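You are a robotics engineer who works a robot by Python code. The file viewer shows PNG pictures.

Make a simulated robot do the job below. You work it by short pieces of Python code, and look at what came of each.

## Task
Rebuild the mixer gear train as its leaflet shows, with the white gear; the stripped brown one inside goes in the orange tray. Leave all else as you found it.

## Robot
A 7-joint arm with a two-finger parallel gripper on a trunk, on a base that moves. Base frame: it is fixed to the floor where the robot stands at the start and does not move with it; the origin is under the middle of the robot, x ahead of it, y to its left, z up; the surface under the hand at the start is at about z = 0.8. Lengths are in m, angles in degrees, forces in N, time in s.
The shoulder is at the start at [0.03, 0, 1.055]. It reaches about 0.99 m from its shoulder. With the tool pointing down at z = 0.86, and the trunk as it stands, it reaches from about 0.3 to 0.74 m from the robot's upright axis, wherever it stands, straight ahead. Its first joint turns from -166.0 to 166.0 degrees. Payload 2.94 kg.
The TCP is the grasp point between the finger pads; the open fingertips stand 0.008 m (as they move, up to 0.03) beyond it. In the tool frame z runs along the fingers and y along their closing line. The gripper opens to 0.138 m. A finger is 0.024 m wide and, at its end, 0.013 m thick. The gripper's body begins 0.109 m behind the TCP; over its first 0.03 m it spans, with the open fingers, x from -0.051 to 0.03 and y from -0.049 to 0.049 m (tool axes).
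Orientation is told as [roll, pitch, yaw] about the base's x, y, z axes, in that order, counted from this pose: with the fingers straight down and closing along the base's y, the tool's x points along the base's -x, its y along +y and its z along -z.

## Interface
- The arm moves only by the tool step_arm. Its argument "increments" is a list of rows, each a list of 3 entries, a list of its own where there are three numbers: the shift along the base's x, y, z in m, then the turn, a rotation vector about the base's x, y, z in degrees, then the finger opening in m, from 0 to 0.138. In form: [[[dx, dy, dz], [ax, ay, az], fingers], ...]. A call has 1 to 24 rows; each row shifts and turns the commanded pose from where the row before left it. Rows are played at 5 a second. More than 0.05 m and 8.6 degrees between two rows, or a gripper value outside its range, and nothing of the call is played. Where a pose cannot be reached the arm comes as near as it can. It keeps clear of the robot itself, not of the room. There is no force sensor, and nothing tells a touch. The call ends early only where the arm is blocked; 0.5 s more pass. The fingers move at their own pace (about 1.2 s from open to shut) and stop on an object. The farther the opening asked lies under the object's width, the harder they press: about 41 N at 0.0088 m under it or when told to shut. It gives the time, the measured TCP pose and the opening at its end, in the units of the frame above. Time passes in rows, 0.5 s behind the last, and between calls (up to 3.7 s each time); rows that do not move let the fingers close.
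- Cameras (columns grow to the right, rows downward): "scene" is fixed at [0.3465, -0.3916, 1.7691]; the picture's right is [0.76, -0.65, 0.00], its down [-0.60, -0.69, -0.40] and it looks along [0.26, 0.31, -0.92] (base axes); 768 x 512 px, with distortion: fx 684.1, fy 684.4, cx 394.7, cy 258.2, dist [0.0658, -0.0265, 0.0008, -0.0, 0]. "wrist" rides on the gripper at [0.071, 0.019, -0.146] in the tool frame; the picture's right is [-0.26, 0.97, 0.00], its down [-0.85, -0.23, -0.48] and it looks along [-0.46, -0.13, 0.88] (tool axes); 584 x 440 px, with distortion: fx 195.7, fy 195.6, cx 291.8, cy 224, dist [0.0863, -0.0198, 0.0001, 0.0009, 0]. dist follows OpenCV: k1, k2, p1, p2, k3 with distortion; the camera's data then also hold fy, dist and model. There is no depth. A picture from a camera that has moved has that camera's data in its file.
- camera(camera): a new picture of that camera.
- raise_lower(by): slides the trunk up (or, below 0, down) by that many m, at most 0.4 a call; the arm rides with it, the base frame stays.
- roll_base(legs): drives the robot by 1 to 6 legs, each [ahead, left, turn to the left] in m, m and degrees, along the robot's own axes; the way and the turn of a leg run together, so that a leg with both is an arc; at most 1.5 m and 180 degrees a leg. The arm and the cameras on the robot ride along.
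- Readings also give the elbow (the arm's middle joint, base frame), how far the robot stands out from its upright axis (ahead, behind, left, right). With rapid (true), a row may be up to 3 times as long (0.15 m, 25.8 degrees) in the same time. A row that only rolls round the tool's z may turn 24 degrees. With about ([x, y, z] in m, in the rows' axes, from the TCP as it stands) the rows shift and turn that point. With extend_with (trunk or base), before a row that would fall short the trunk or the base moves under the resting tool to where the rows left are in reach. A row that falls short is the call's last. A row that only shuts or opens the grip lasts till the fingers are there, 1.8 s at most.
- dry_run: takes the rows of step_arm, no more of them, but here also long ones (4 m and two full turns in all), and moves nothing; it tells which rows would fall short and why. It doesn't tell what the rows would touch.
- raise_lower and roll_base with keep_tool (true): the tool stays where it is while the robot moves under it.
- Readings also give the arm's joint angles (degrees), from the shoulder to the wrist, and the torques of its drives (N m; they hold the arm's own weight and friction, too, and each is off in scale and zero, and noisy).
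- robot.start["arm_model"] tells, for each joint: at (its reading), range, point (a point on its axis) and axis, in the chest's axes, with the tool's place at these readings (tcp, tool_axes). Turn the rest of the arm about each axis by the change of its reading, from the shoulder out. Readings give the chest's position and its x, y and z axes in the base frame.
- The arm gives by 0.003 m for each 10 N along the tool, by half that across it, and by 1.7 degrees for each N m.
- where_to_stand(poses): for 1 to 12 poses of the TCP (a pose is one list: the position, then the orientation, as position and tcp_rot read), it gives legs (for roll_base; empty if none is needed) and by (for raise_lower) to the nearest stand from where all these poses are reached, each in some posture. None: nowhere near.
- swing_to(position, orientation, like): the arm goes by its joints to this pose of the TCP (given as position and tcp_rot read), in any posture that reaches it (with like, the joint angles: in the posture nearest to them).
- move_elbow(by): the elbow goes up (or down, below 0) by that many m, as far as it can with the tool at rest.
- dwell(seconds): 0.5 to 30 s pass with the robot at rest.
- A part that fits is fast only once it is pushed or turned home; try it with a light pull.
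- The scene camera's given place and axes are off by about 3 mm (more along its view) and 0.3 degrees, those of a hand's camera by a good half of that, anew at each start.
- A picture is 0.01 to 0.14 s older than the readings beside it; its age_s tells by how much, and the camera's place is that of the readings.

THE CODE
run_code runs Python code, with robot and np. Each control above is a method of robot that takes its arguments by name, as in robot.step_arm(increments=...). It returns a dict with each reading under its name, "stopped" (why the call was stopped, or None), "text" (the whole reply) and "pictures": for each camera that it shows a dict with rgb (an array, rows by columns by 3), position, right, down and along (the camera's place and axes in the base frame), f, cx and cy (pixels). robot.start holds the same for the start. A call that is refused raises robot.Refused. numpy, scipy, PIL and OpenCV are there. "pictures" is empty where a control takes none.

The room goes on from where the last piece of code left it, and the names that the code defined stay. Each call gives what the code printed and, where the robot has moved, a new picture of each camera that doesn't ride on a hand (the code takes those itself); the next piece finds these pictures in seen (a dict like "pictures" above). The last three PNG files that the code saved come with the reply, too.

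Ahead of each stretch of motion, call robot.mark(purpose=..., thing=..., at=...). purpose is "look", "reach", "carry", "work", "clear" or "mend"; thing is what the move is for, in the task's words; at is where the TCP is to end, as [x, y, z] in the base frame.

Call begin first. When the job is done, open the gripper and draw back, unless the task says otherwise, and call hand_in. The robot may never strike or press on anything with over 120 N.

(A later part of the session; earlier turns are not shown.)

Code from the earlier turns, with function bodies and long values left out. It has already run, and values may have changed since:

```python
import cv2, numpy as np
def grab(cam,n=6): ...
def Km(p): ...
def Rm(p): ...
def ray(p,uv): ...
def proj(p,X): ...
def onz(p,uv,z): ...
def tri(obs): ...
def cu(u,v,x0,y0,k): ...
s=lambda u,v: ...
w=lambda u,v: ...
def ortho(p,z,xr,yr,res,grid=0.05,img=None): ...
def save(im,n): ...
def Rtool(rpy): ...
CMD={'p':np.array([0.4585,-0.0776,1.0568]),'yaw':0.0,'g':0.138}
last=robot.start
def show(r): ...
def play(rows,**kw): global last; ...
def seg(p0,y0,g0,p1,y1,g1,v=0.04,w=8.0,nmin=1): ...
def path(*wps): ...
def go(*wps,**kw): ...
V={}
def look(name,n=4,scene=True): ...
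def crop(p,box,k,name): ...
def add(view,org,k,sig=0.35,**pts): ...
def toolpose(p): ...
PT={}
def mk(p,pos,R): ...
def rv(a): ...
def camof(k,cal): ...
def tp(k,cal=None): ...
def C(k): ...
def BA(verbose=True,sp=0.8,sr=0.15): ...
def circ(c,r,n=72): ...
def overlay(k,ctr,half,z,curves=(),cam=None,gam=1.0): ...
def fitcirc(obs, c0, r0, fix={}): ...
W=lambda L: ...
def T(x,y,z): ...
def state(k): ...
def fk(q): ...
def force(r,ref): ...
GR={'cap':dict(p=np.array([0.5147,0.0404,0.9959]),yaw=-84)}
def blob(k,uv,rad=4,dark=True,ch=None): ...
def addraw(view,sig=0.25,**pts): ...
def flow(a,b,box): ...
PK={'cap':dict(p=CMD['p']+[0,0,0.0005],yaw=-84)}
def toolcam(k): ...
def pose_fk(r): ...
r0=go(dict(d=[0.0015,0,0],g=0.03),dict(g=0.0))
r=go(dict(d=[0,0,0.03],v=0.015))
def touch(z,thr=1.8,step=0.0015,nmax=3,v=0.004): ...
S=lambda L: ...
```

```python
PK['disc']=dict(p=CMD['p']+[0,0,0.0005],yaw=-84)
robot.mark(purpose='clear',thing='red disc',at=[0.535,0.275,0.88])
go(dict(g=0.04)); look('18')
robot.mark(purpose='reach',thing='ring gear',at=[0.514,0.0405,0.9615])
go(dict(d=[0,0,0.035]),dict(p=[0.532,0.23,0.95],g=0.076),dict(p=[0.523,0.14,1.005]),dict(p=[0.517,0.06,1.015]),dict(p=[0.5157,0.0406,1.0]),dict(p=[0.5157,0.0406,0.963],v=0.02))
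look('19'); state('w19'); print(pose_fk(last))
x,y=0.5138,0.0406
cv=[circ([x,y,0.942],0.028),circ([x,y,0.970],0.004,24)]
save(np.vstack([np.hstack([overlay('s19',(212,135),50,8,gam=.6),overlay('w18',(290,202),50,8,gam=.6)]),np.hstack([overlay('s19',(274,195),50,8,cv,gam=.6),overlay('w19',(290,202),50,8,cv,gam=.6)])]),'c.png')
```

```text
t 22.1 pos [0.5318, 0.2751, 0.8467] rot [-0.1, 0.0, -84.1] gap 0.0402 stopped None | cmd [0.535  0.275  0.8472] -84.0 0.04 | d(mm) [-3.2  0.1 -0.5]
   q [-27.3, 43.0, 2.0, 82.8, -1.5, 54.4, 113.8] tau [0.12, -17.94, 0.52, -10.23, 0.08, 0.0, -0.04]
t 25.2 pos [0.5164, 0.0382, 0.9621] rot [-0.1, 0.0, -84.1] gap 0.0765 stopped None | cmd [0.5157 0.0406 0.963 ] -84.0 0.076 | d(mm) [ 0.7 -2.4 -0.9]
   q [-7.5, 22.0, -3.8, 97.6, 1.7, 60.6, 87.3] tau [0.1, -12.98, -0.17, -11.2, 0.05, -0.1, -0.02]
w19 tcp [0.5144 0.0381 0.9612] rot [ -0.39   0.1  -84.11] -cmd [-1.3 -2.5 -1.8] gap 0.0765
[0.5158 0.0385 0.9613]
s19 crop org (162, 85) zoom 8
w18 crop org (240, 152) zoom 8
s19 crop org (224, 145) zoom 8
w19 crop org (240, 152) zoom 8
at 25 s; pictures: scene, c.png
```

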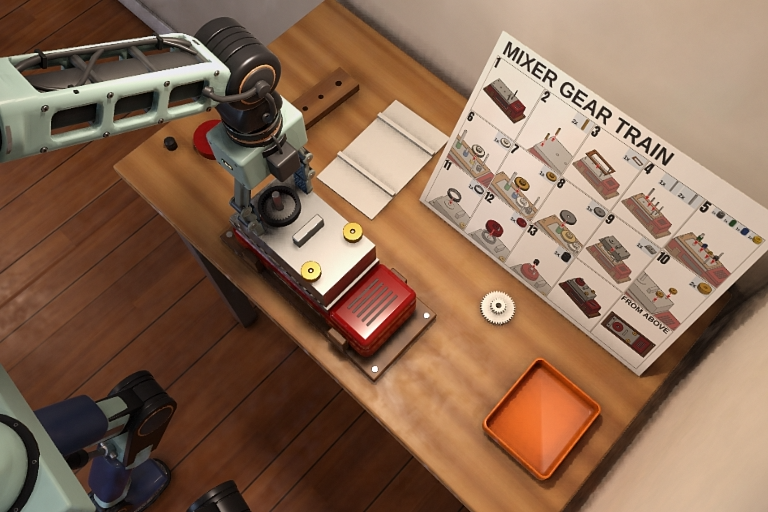

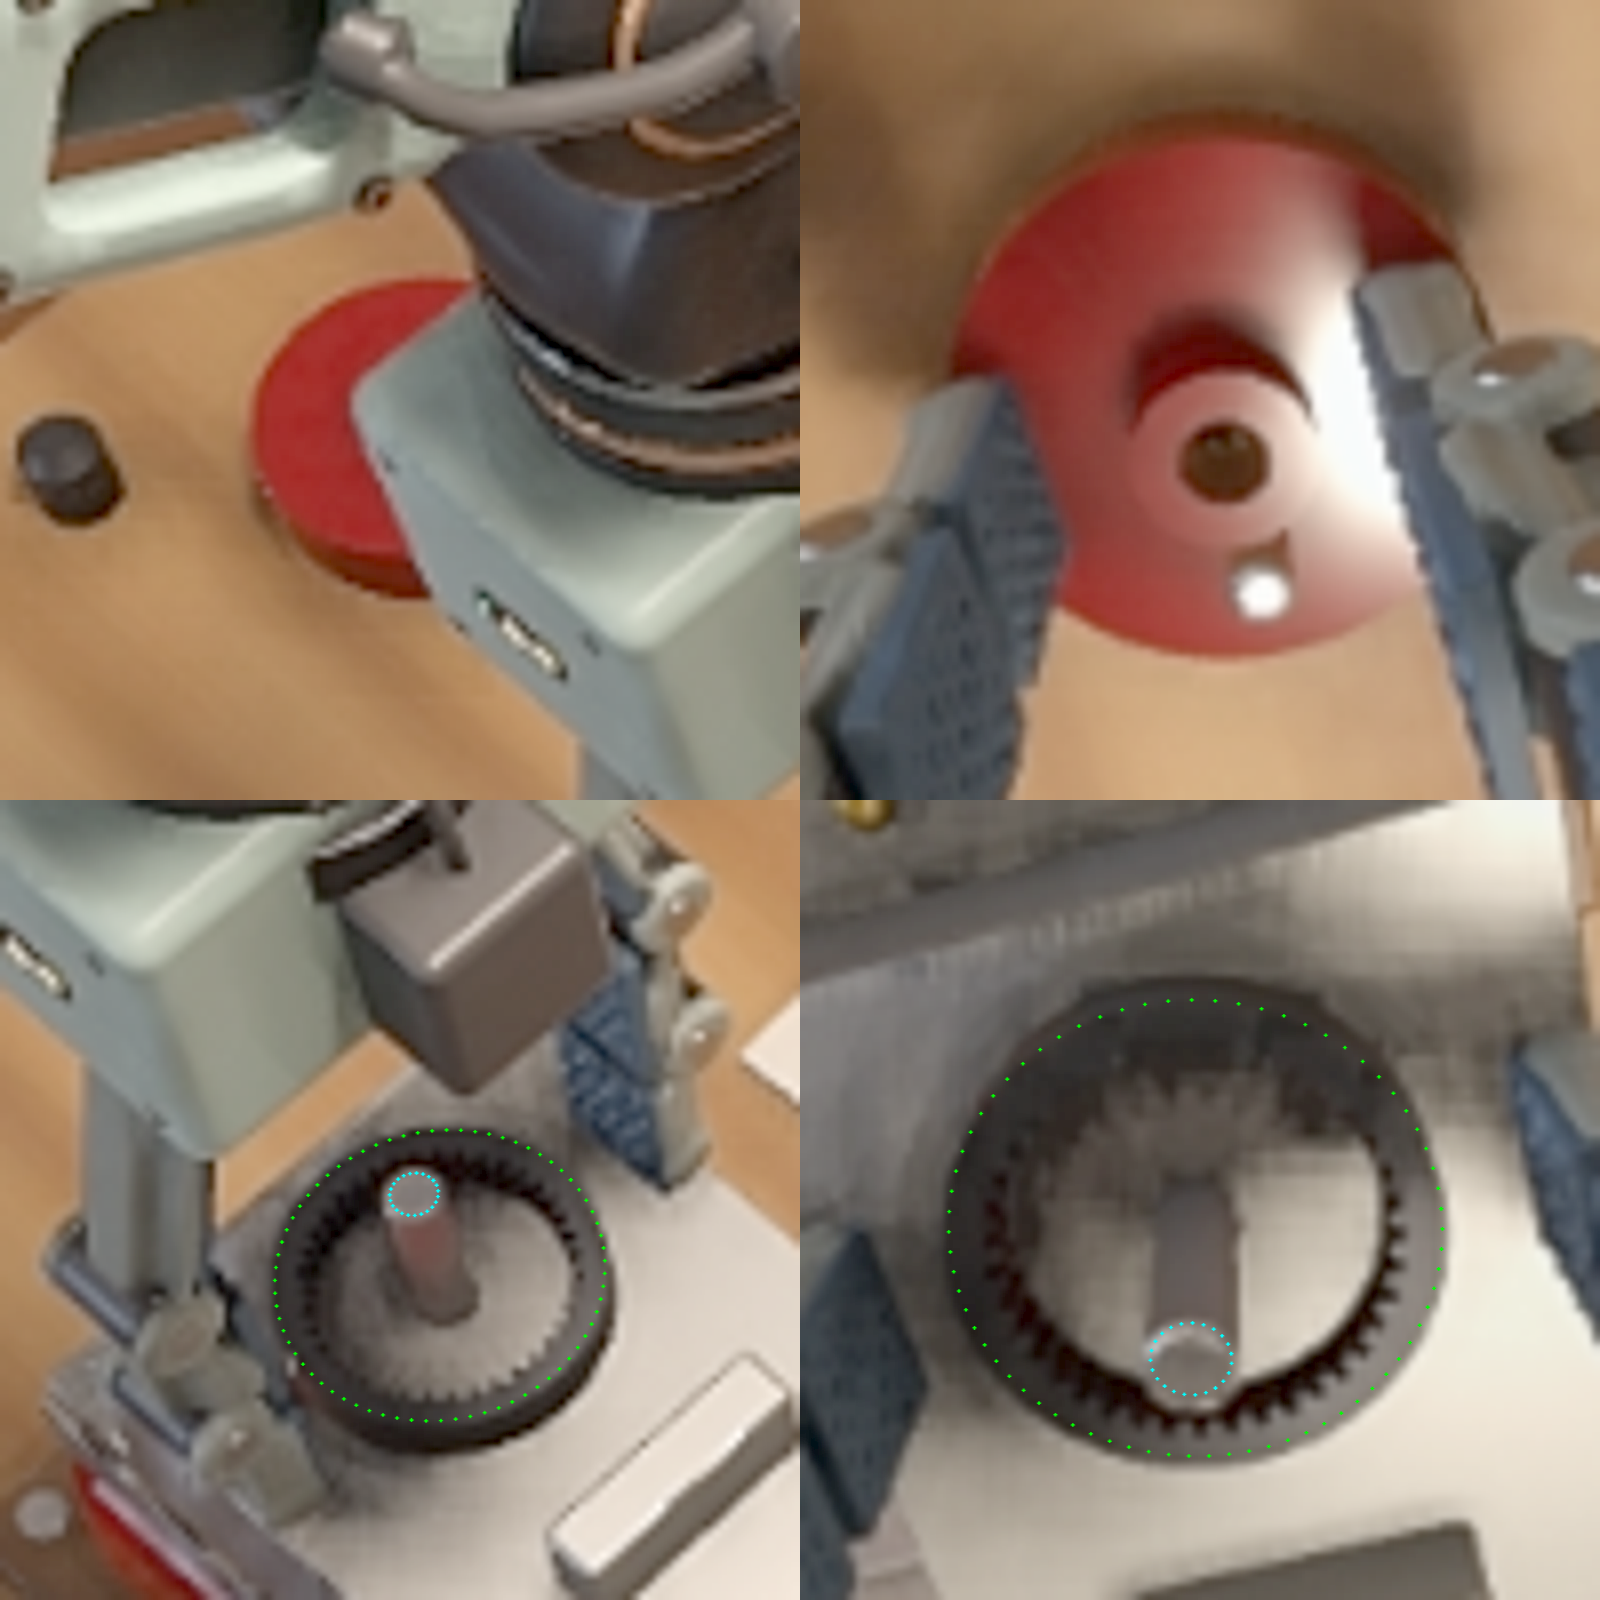

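```python
r0=go(dict(d=[-0.0004,0.001,0],g=0.066),dict(g=0.0)); look('20'); print(pose_fk(r0))
GR['ring']=dict(p=CMD['p'].copy(),yaw=-84)
robot.mark(purpose='carry',thing='ring gear',at=[0.44,0.25,0.83])
r=go(dict(d=[0,0,0.005])); force(r,r0); print(pose_fk(r)); look('21')
save(np.vstack([np.hstack([overlay('s'+k,(274,195),50,8,gam=.6),overlay('w'+k,(290,202),50,8,gam=.6)]) for k in ['20','21']]),'a.png')
```

```text
t 26.6 pos [0.5156, 0.0403, 0.9623] rot [-0.2, 0.0, -84.1] gap 0.0562 stopped None | cmd [0.5153 0.0416 0.963 ] -84.0 0.0 | d(mm) [ 0.3 -1.3 -0.7]
   q [-7.7, 22.1, -3.7, 97.4, 1.7, 60.8, 87.5] tau [0.41, -12.43, -0.06, -10.12, 0.12, -0.02, -0.06]
[0.5159 0.0411 0.9616]
t 27.2 pos [0.5143, 0.0411, 0.9655] rot [-0.2, 0.0, -84.1] gap 0.0562 stopped None | cmd [0.5153 0.0416 0.968 ] -84.0 0.0 | d(mm) [-1.  -0.5 -2.5]
   q [-7.7, 21.7, -3.7, 97.2, 1.7, 61.3, 87.5] tau [-0.1, -14.19, -0.13, -12.01, 0.11, 0.07, -0.03]
   force by hand on thing ~ [0.9 0.5 3.8] tau7 0.03
[0.5156 0.0411 0.9661]
s20 crop org (224, 145) zoom 8
w20 crop org (240, 152) zoom 8
s21 crop org (224, 145) zoom 8
w21 crop org (240, 152) zoom 8
at 27 s; pictures: scene, a.png
```

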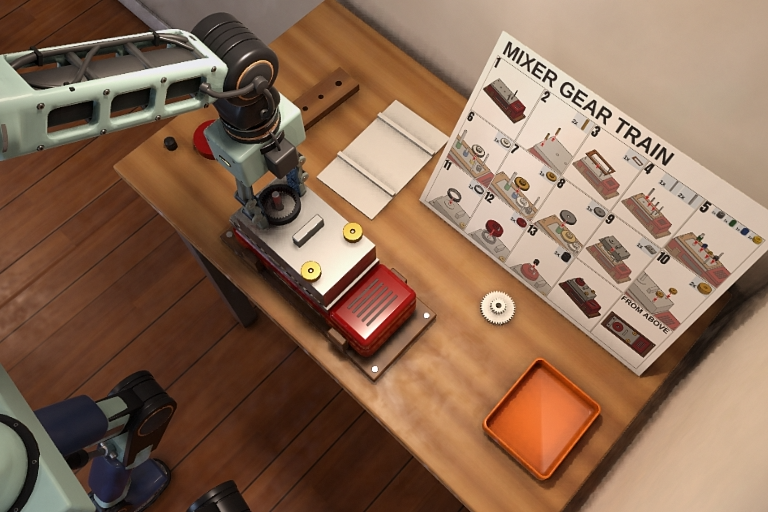

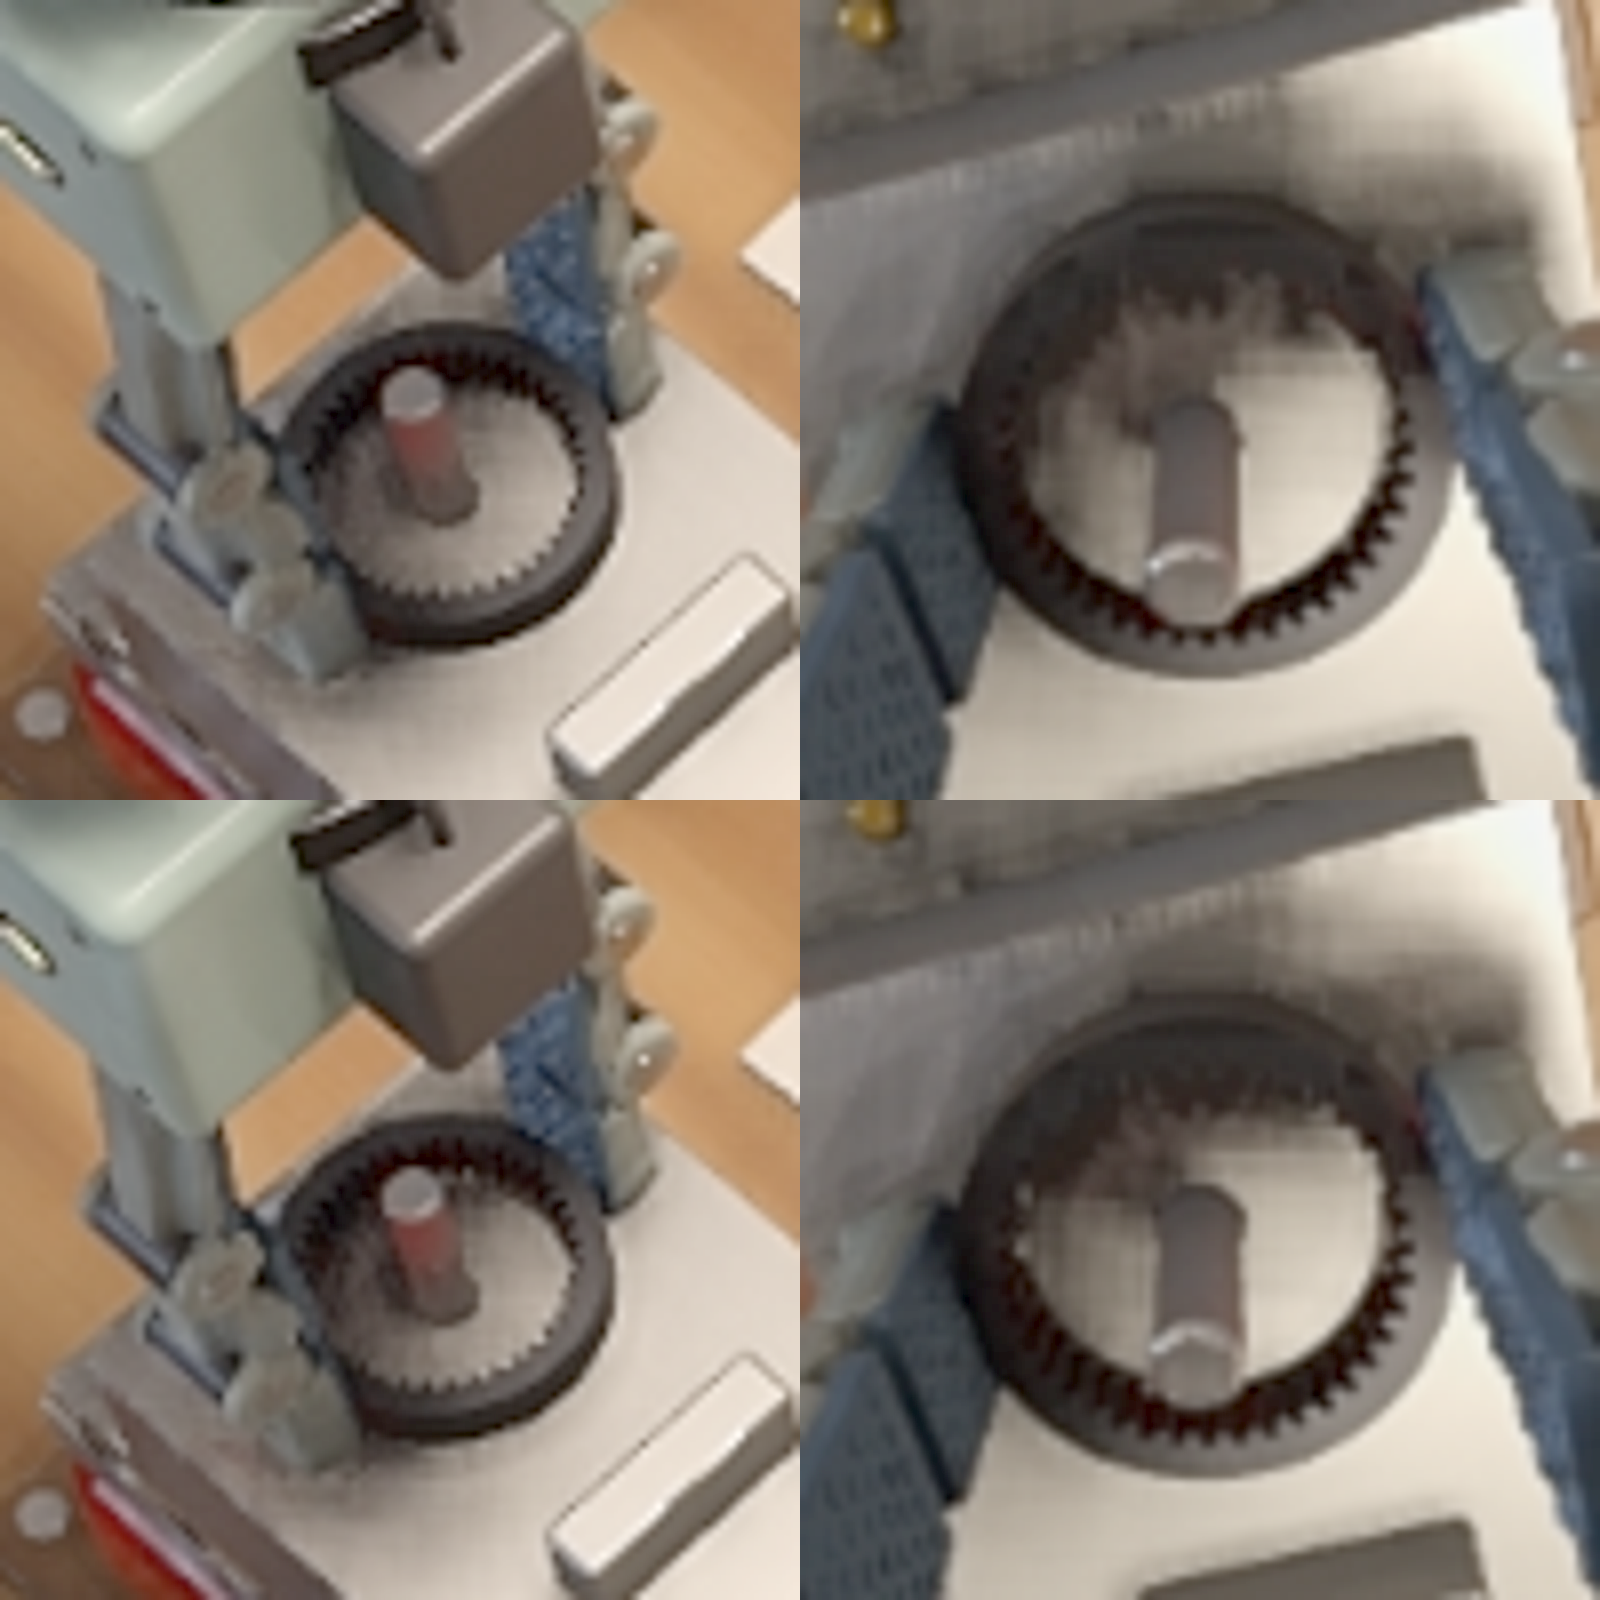

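```python
go(dict(d=[0,0,0.05],v=0.025),dict(p=[0.505,0.08,1.022]),dict(p=[0.475,0.16,0.995]),dict(p=[0.445,0.235,0.91]),dict(p=[0.44,0.25,0.865]),dict(p=[0.44,0.25,0.839],v=0.013))
look('22')
touch(0.8308,nmax=2); look('23')
save(np.hstack([overlay('s23',tp('w23')[0]-[0,0,.03],50,8,gam=.6),overlay('w23',(290,202),50,8,gam=.6)]),'c.png')
save(overlay('s23',(305,235),85,9,gam=1.0),'b.png')
```

```text
t 30.2 pos [0.4393, 0.2498, 0.8384] rot [-0.1, 0.0, -84.1] gap 0.0562 stopped None | cmd [0.44  0.25  0.839] -84.0 0.0 | d(mm) [-0.7 -0.2 -0.6]
   q [-28.5, 31.5, 3.6, 105.9, -2.6, 42.8, 117.6] tau [0.32, -15.61, 0.55, -9.56, 0.09, -0.12, -0.14]
t 31.1 pos [0.4414, 0.2516, 0.8308] rot [-0.2, 0.0, -84.1] gap 0.0562 stopped None | cmd [0.44   0.25   0.8308] -84.0 0.0 | d(mm) [1.4 1.6 0. ]
   q [-28.5, 32.7, 3.5, 105.5, -2.6, 42.1, 117.5] tau [0.11, -15.04, 0.31, -9.64, 0.04, -0.05, -0.04]
   force by hand on thing ~ [ 0.5  0.2 -1.3] tau7 0.1
t 31.4 pos [0.4414, 0.2516, 0.8307] rot [-0.2, 0.0, -84.1] gap 0.0562 stopped None | cmd [0.44   0.25   0.8293] -84.0 0.0 | d(mm) [1.4 1.6 1.4]
   q [-28.5, 32.7, 3.5, 105.5, -2.6, 42.0, 117.5] tau [0.78, -13.7, 0.8, -8.99, 0.18, -0.01, -0.12]
   force by hand on thing ~ [ 0.5  0.2 -4. ] tau7 0.02
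s23 crop org (125, 133) zoom 8
w23 crop org (240, 152) zoom 8
s23 crop org (220, 150) zoom 9
at 31 s; pictures: scene, c.png, b.png
```

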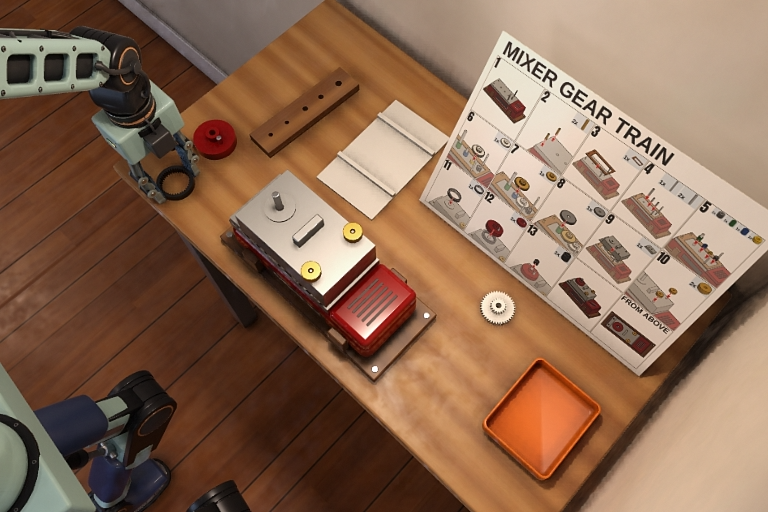

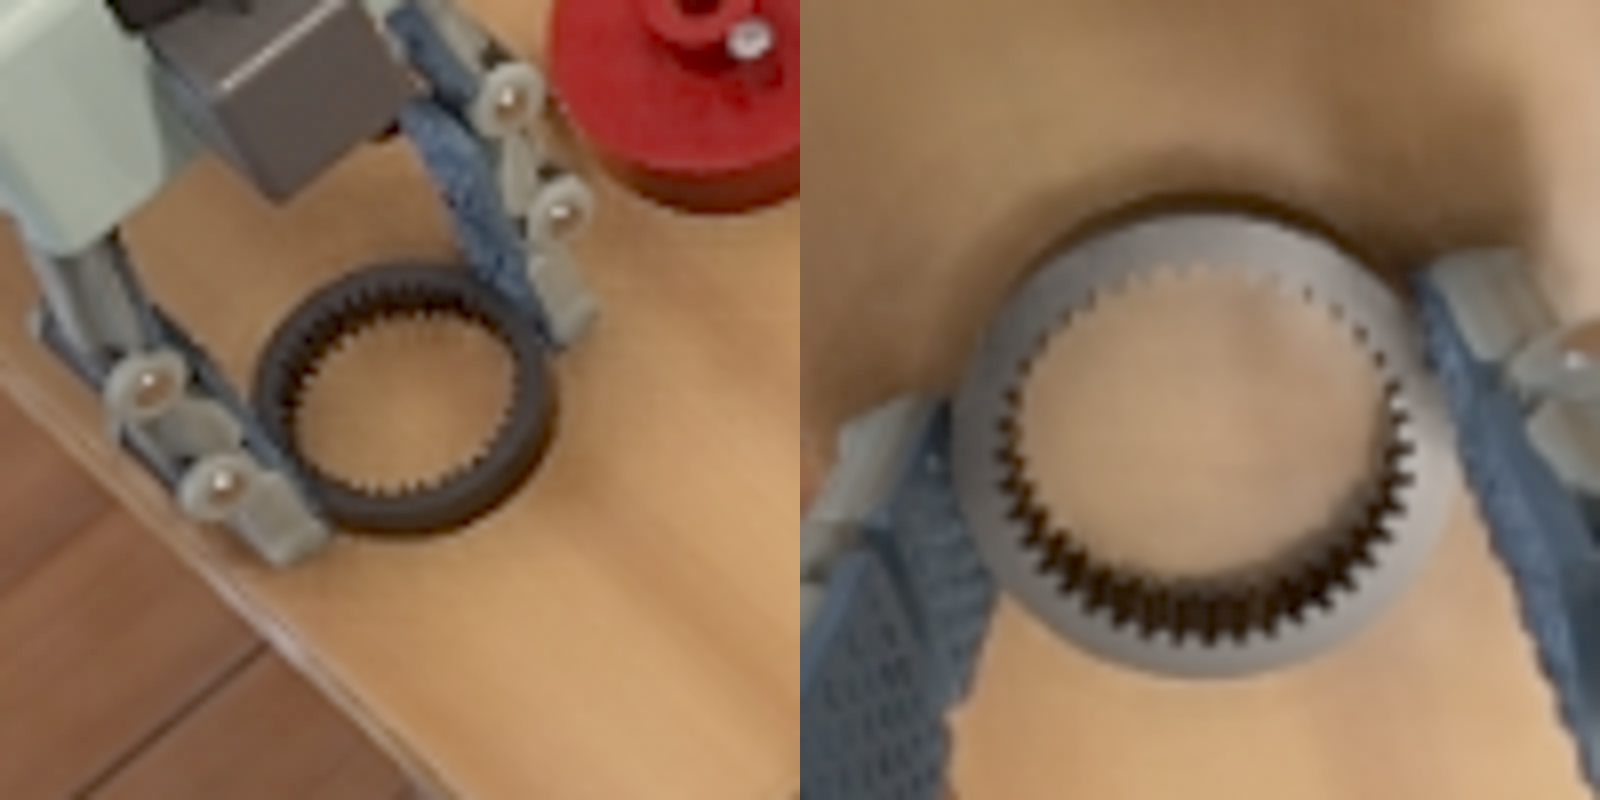

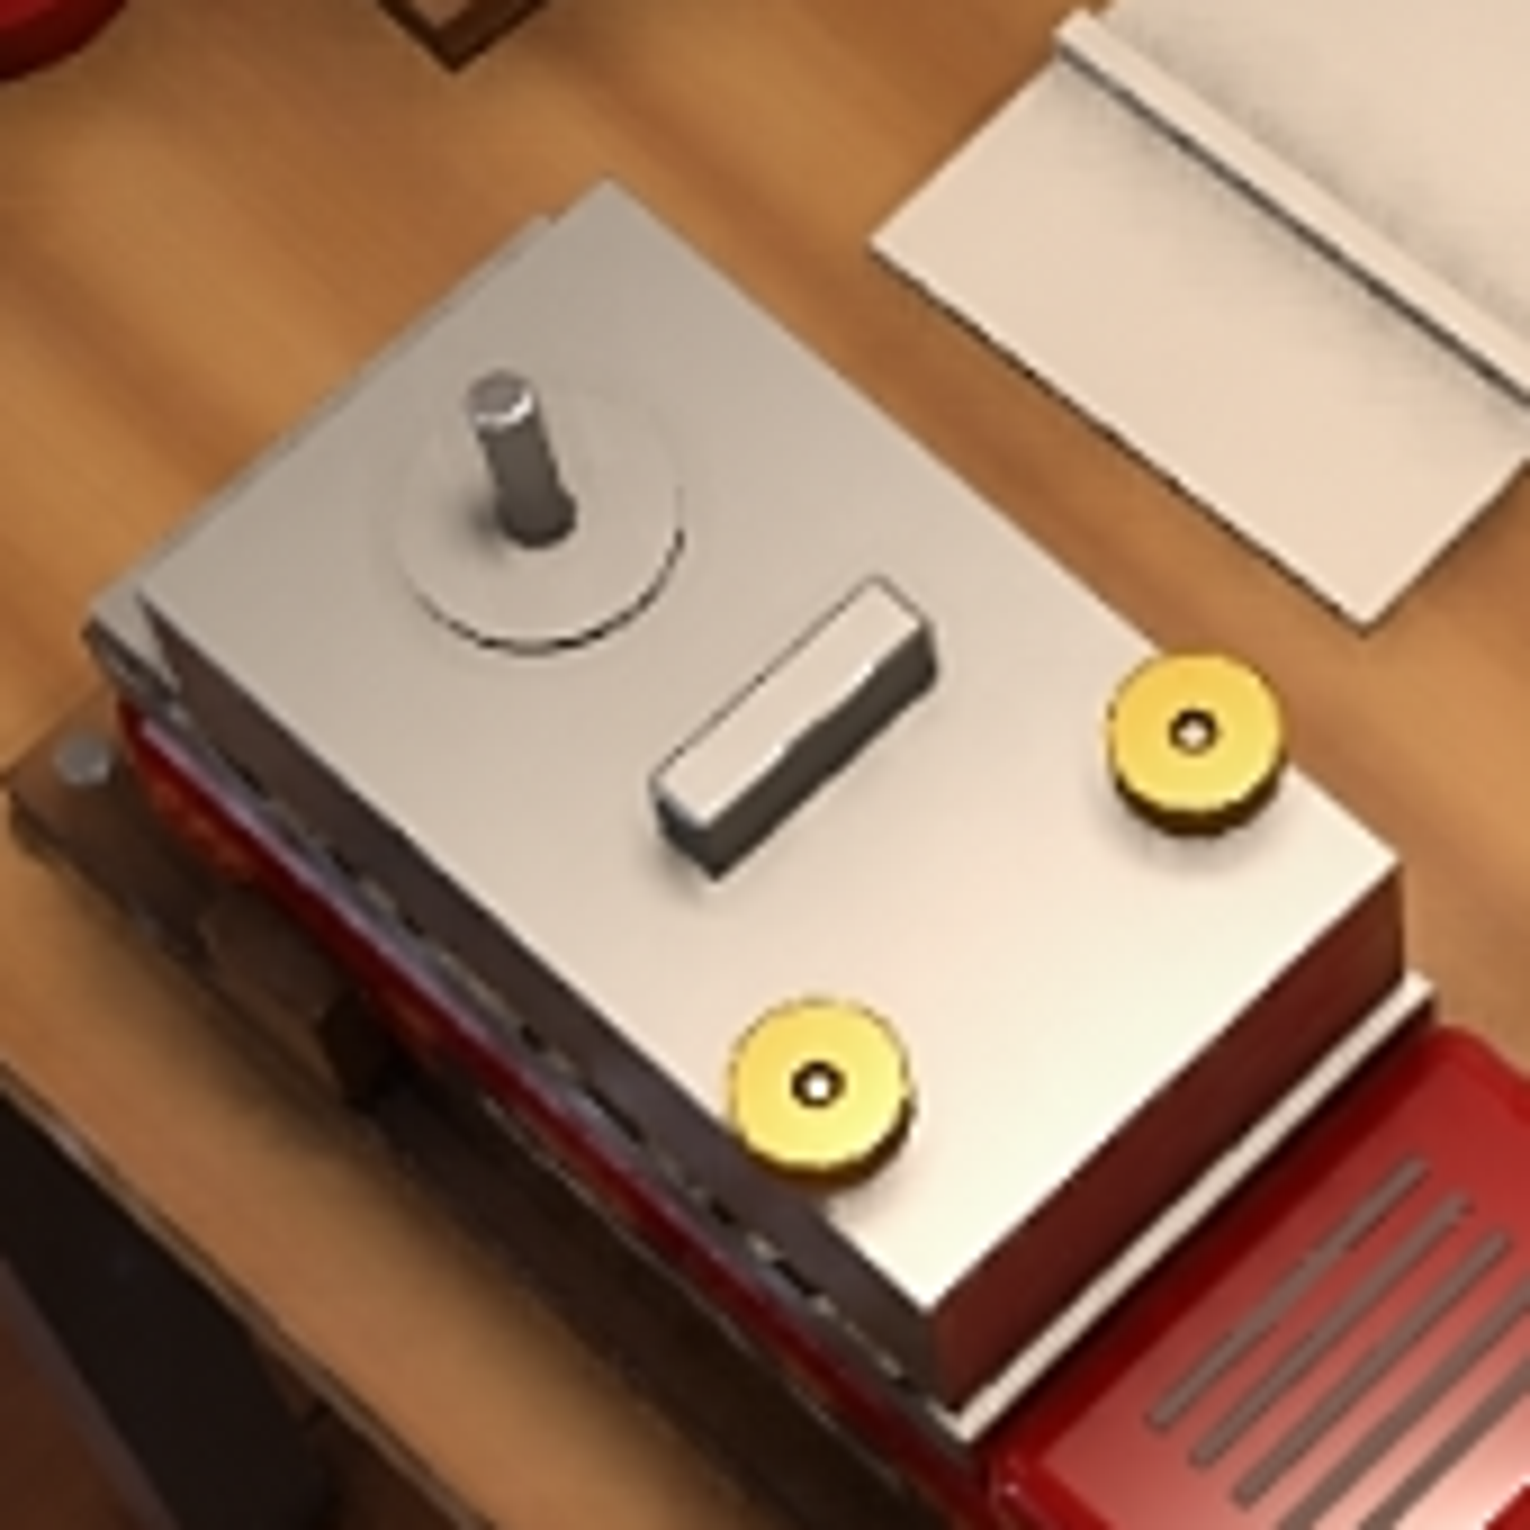

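```python
PK['ring']=dict(p=CMD['p']+[0,0,0.0012],yaw=-84)
robot.mark(purpose='clear',thing='ring gear',at=[0.44,0.25,0.865])
go(dict(g=0.074)); look('24')
robot.mark(purpose='reach',thing='near thumb nut',at=[0.486,-0.066,0.9635])
go(dict(d=[0,0,0.035]),dict(p=[0.447,0.21,0.95],g=0.045),dict(p=[0.462,0.12,1.02]),dict(p=[0.478,0.0,1.025]),dict(p=[0.486,-0.055,1.012]),dict(p=[0.4872,-0.066,0.995]),dict(p=[0.4872,-0.066,0.965],v=0.015))
look('25'); state('w25'); print(pose_fk(last))
cv=[circ(PT['nutN'],0.0125),circ(PT['nutN'],0.003,24)]
save(np.hstack([overlay('s25',PT['nutN'],50,8,cv,gam=.8),overlay('w25',(290,202),50,8,cv,gam=.8)]),'c.png')
crop(V['w25'],(0,0,584,440),2,'a.png')
```

```text
t 32.2 pos [0.4418, 0.2499, 0.8295] rot [-0.2, 0.0, -84.1] gap 0.0734 stopped None | cmd [0.44   0.25   0.8293] -84.0 0.074 | d(mm) [ 1.8 -0.1  0.2]
   q [-28.5, 32.8, 3.5, 105.5, -2.6, 41.9, 117.5] tau [0.55, -14.48, 0.6, -8.94, 0.15, -0.01, -0.02]
t 35.9 pos [0.488, -0.0671, 0.9632] rot [-0.2, 0.0, -84.1] gap 0.0448 stopped None | cmd [ 0.4872 -0.066   0.965 ] -84.0 0.045 | d(mm) [ 0.8 -1.1 -1.8]
   q [0.9, 18.6, -9.0, 102.5, 3.4, 59.5, 72.9] tau [0.04, -13.08, -0.21, -10.88, 0.11, -0.1, 0.04]
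w25 tcp [ 0.488  -0.0666  0.963 ] rot [ -0.37   0.04 -83.99] -cmd [ 0.8 -0.6 -2. ] gap 0.0448
[ 0.4879 -0.0666  0.9635]
s25 crop org (260, 220) zoom 8
w25 crop org (240, 152) zoom 8
at 36 s; pictures: scene, c.png, a.png
```

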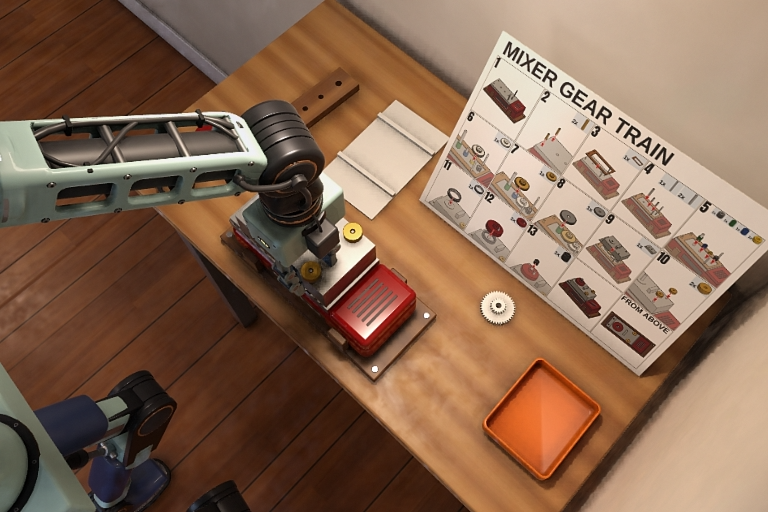

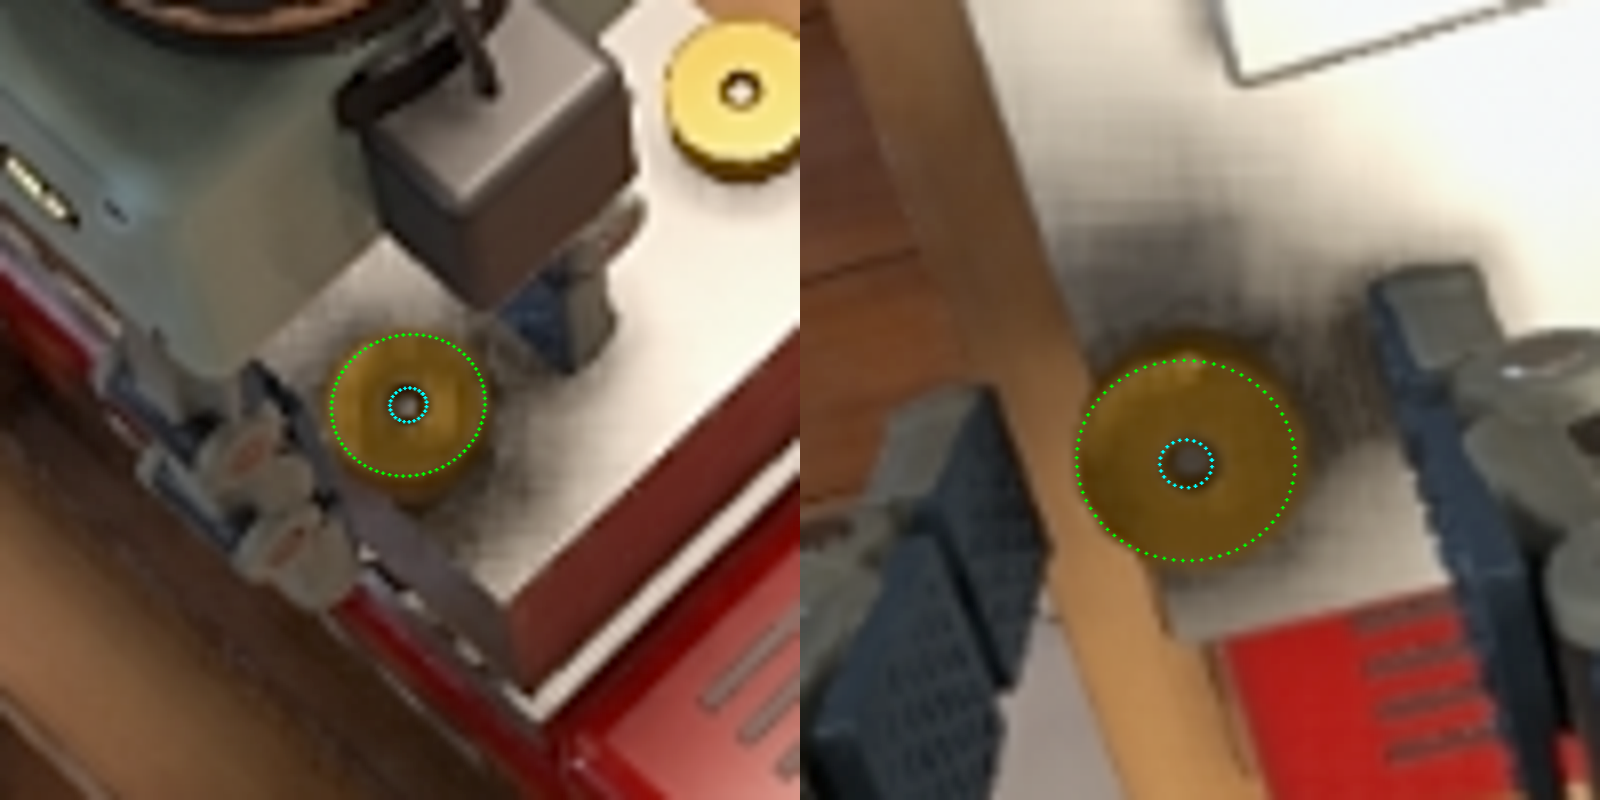

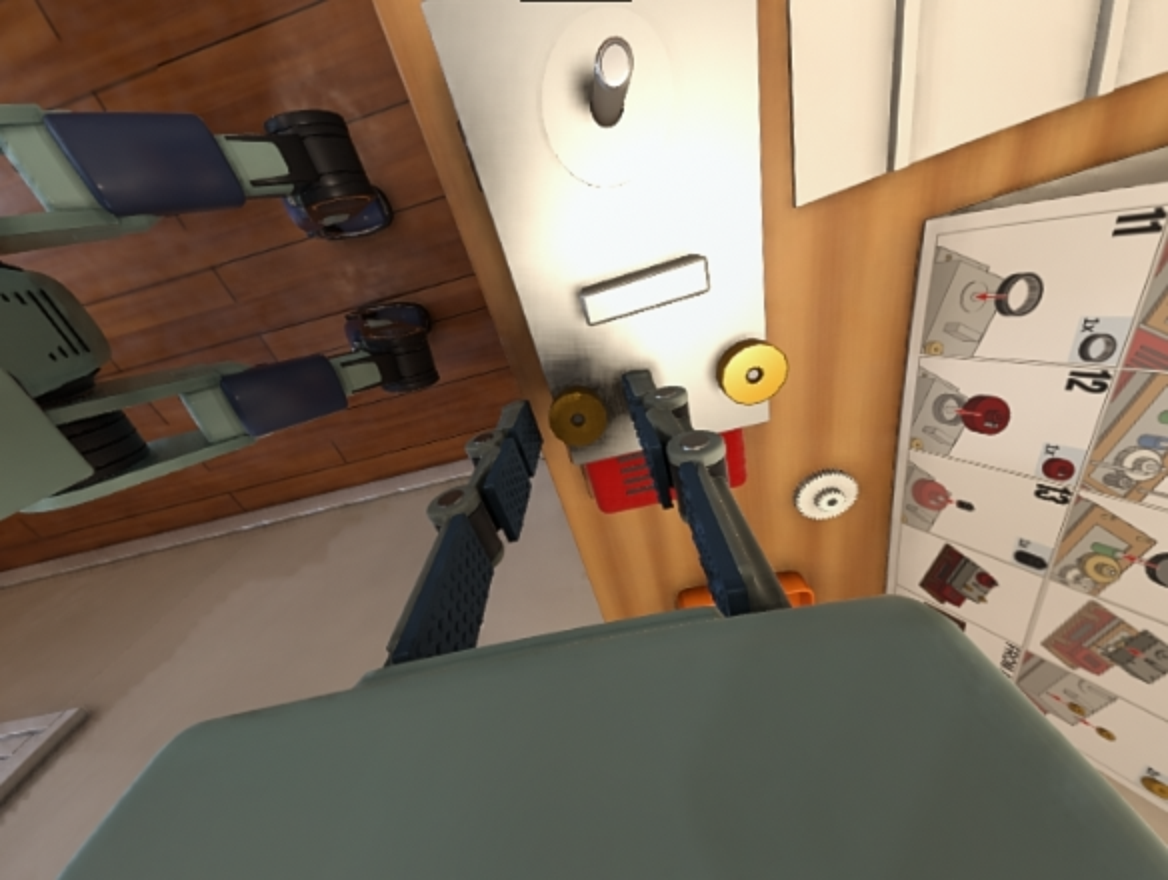

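```python
print(onz(toolcam('w25'),cu(1188-800,462,240,152,8),0.963-0.9442))
robot.mark(purpose='work',thing='near thumb nut',at=[0.486,-0.066,0.968])
r0=go(dict(d=[-0.0012,0.0003,0],g=0.036),dict(g=0.0)); look('26'); print(pose_fk(r0))
GR['nutN']=dict(p=CMD['p'].copy(),yaw=-84)
r=go(dict(d=[0,0,0.005])); force(r,r0); print(pose_fk(r)); look('27')
save(np.vstack([np.hstack([overlay('s'+k,PT['nutN'],50,8,gam=.6),overlay('w'+k,(290,202),50,8,gam=.6)]) for k in ['26','27']]),'a.png')
```

```text
[ 0.0009 -0.0015  0.0188]
t 36.8 pos [0.4874, -0.0666, 0.963] rot [-0.1, 0.0, -84.1] gap 0.0269 stopped None | cmd [ 0.486  -0.0657  0.965 ] -84.0 0.0 | d(mm) [ 1.4 -0.9 -2. ]
   q [0.8, 18.3, -9.0, 102.9, 3.4, 59.2, 72.9] tau [1.19, -12.53, -0.6, -10.16, -0.26, 0.29, -0.06]
[ 0.487  -0.0657  0.9637]
t 37.2 pos [0.4874, -0.0666, 0.963] rot [-0.1, 0.0, -84.1] gap 0.0269 stopped None | cmd [ 0.486  -0.0657  0.97  ] -84.0 0.0 | d(mm) [ 1.4 -0.9 -7. ]
   q [0.8, 18.1, -9.0, 103.0, 3.4, 59.2, 73.0] tau [-0.12, -17.42, -0.46, -14.6, -0.04, 0.81, 0.07]
   force by hand on thing ~ [ 0.9  1.6 11.4] tau7 0.13
[ 0.4866 -0.0656  0.9647]
s26 crop org (260, 220) zoom 8
w26 crop org (240, 152) zoom 8
s27 crop org (260, 220) zoom 8
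w27 crop org (240, 152) zoom 8
at 37 s; pictures: scene, a.png
```

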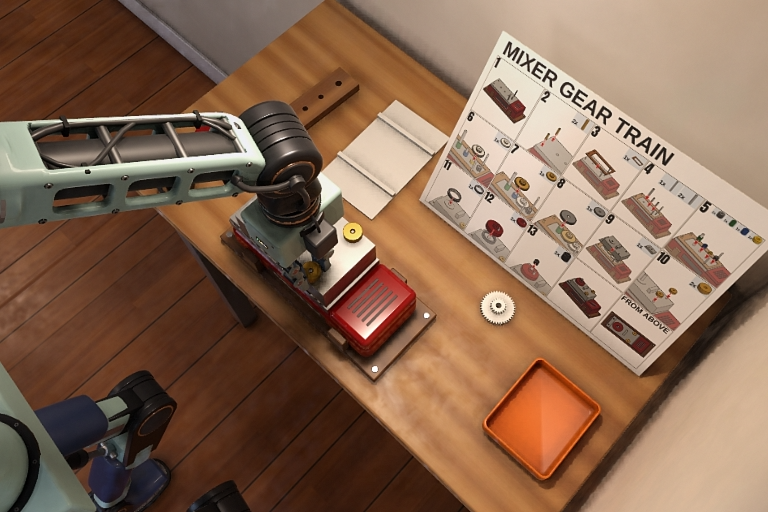

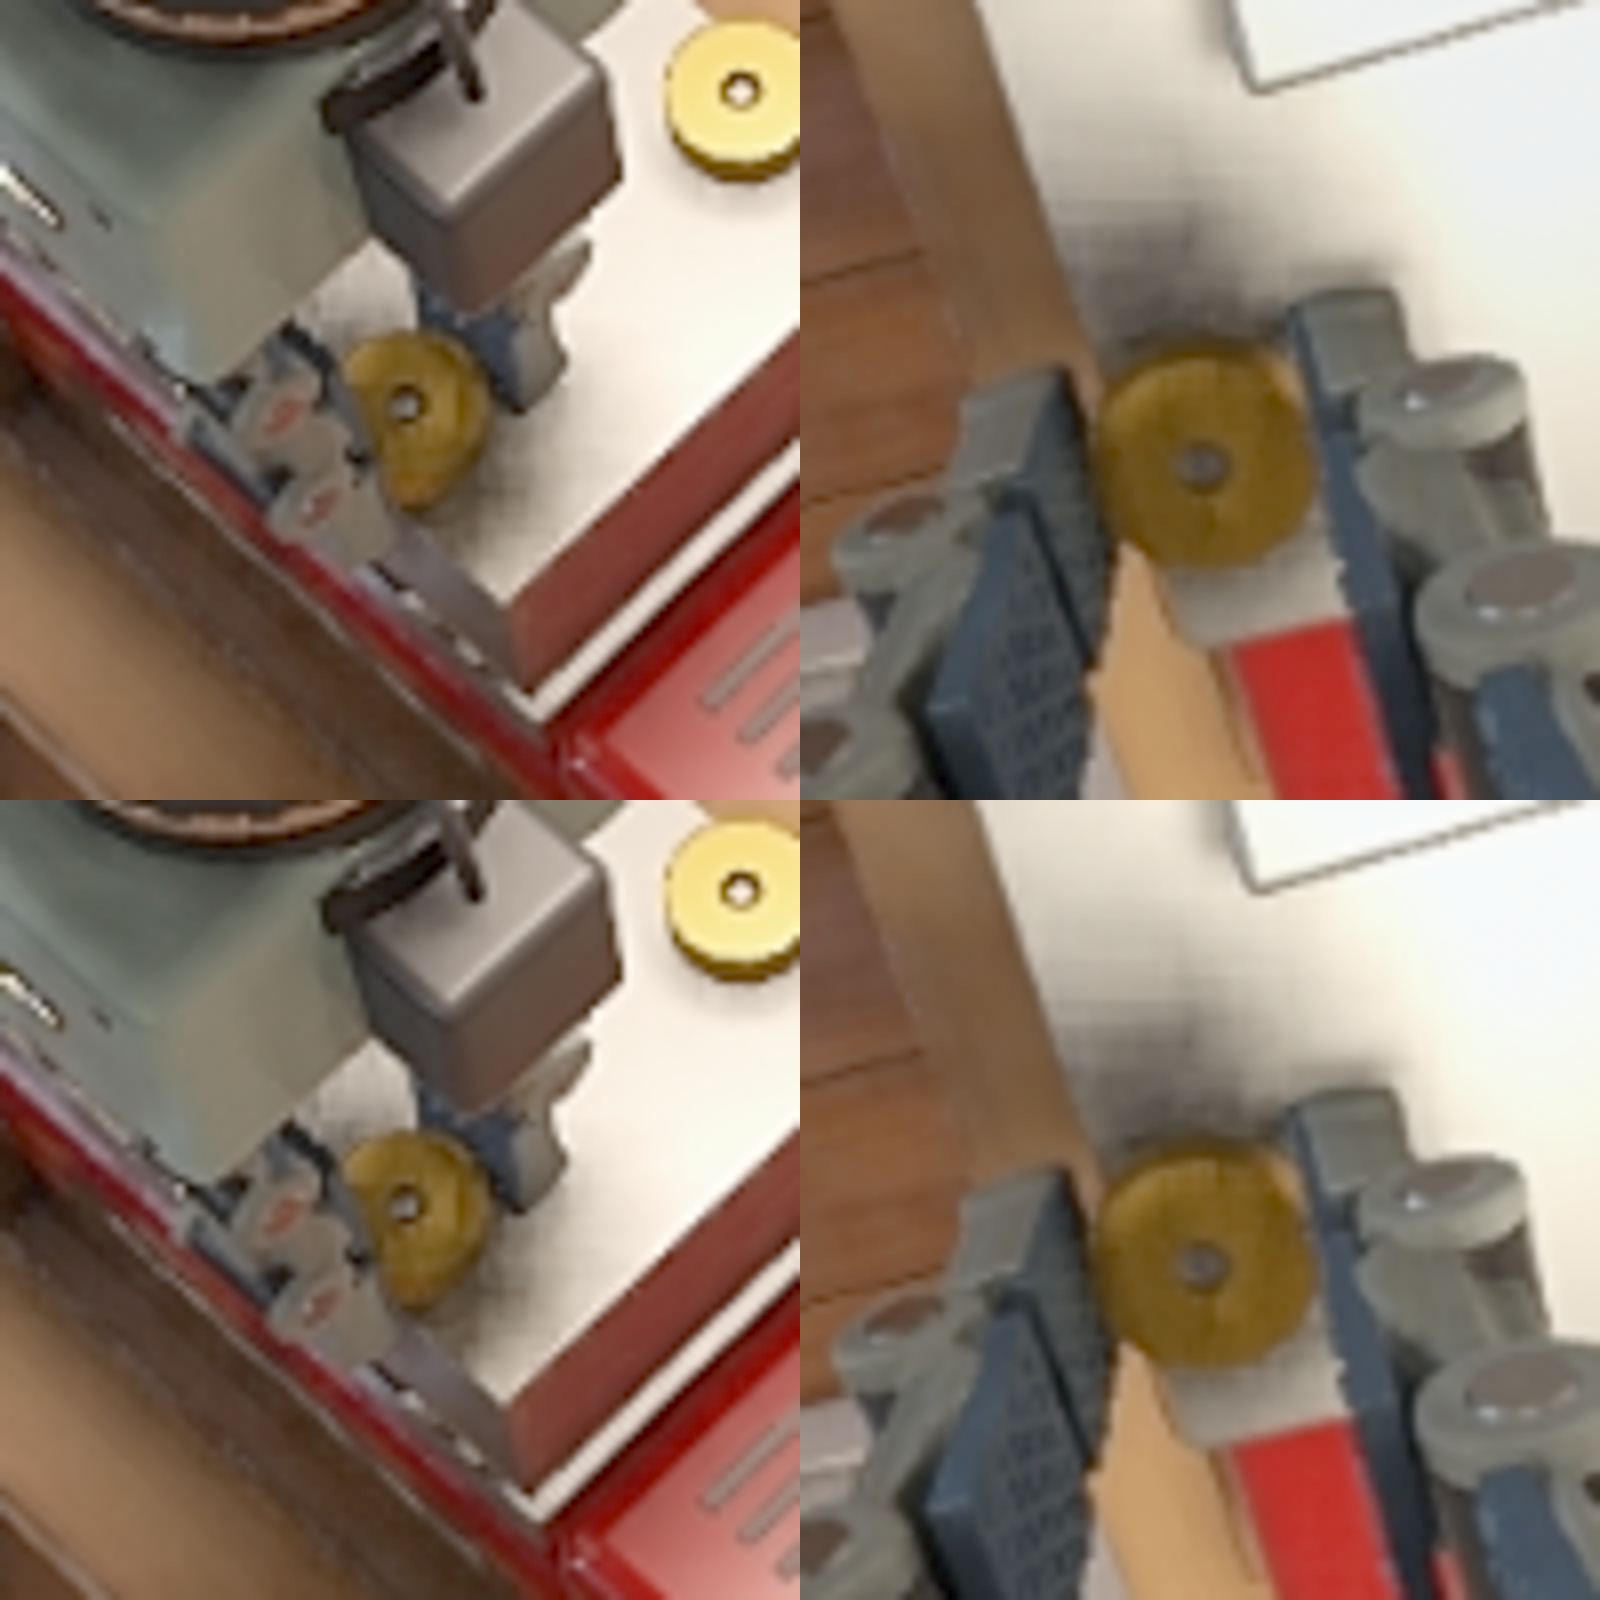

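```python
def turn(deg,ecc=(0,0),step=20,dz=0.0):
    # roll about a vertical axis at ecc (tool x,y) from the TCP
    n=int(np.ceil(abs(deg)/step)); a=(Rtool([0,0,CMD['yaw']])@np.array([ecc[0],ecc[1],0.]))
    rows=[[[0,0,dz/n],[0,0,deg/n],CMD['g']] for i in range(n)]
    y0=CMD['yaw']; r=play(rows,about=[float(x) for x in a])
    CMD['p']=CMD['p']+a-rv([0,0,CMD['yaw']-y0])@a
    return r
print(robot.dry_run(increments=[[[0,0,0.0002],[0,0,20],0.0]])['text'])
go(dict(d=[0,0,-0.003]))
r=turn(40,(0.0007,0)); force(r,r0); print(pose_fk(r)); look('28')
save(np.hstack([overlay('s28',PT['nutN'],50,8,gam=.6),overlay('w28',(290,202),50,8,gam=.6)]),'a.png')
```

```text
every row is in reach
t 37.6 pos [0.4874, -0.0666, 0.963] rot [-0.1, 0.0, -84.1] gap 0.0269 stopped None | cmd [ 0.486  -0.0657  0.967 ] -84.0 0.0 | d(mm) [ 1.4 -0.9 -4. ]
   q [0.8, 18.2, -9.0, 102.9, 3.4, 59.2, 72.9] tau [0.28, -13.93, -0.24, -13.6, 0.11, 0.17, -0.11]
t 38.4 pos [0.487, -0.0667, 0.9631] rot [-0.1, 0.1, -44.0] gap 0.0269 stopped None | cmd [ 0.486  -0.0657  0.967 ] -44.0 0.0 | d(mm) [ 1.  -1.  -3.9]
   q [5.9, 18.1, -2.8, 102.9, 1.0, 59.2, 34.9] tau [0.29, -16.4, 1.22, -16.02, 0.4, -0.5, -0.18]
   force by hand on thing ~ [6.6 2.1 8.1] tau7 -0.12
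[ 0.4867 -0.0659  0.9639]
s28 crop org (260, 220) zoom 8
w28 crop org (240, 152) zoom 8
at 38 s; pictures: scene, a.png
```

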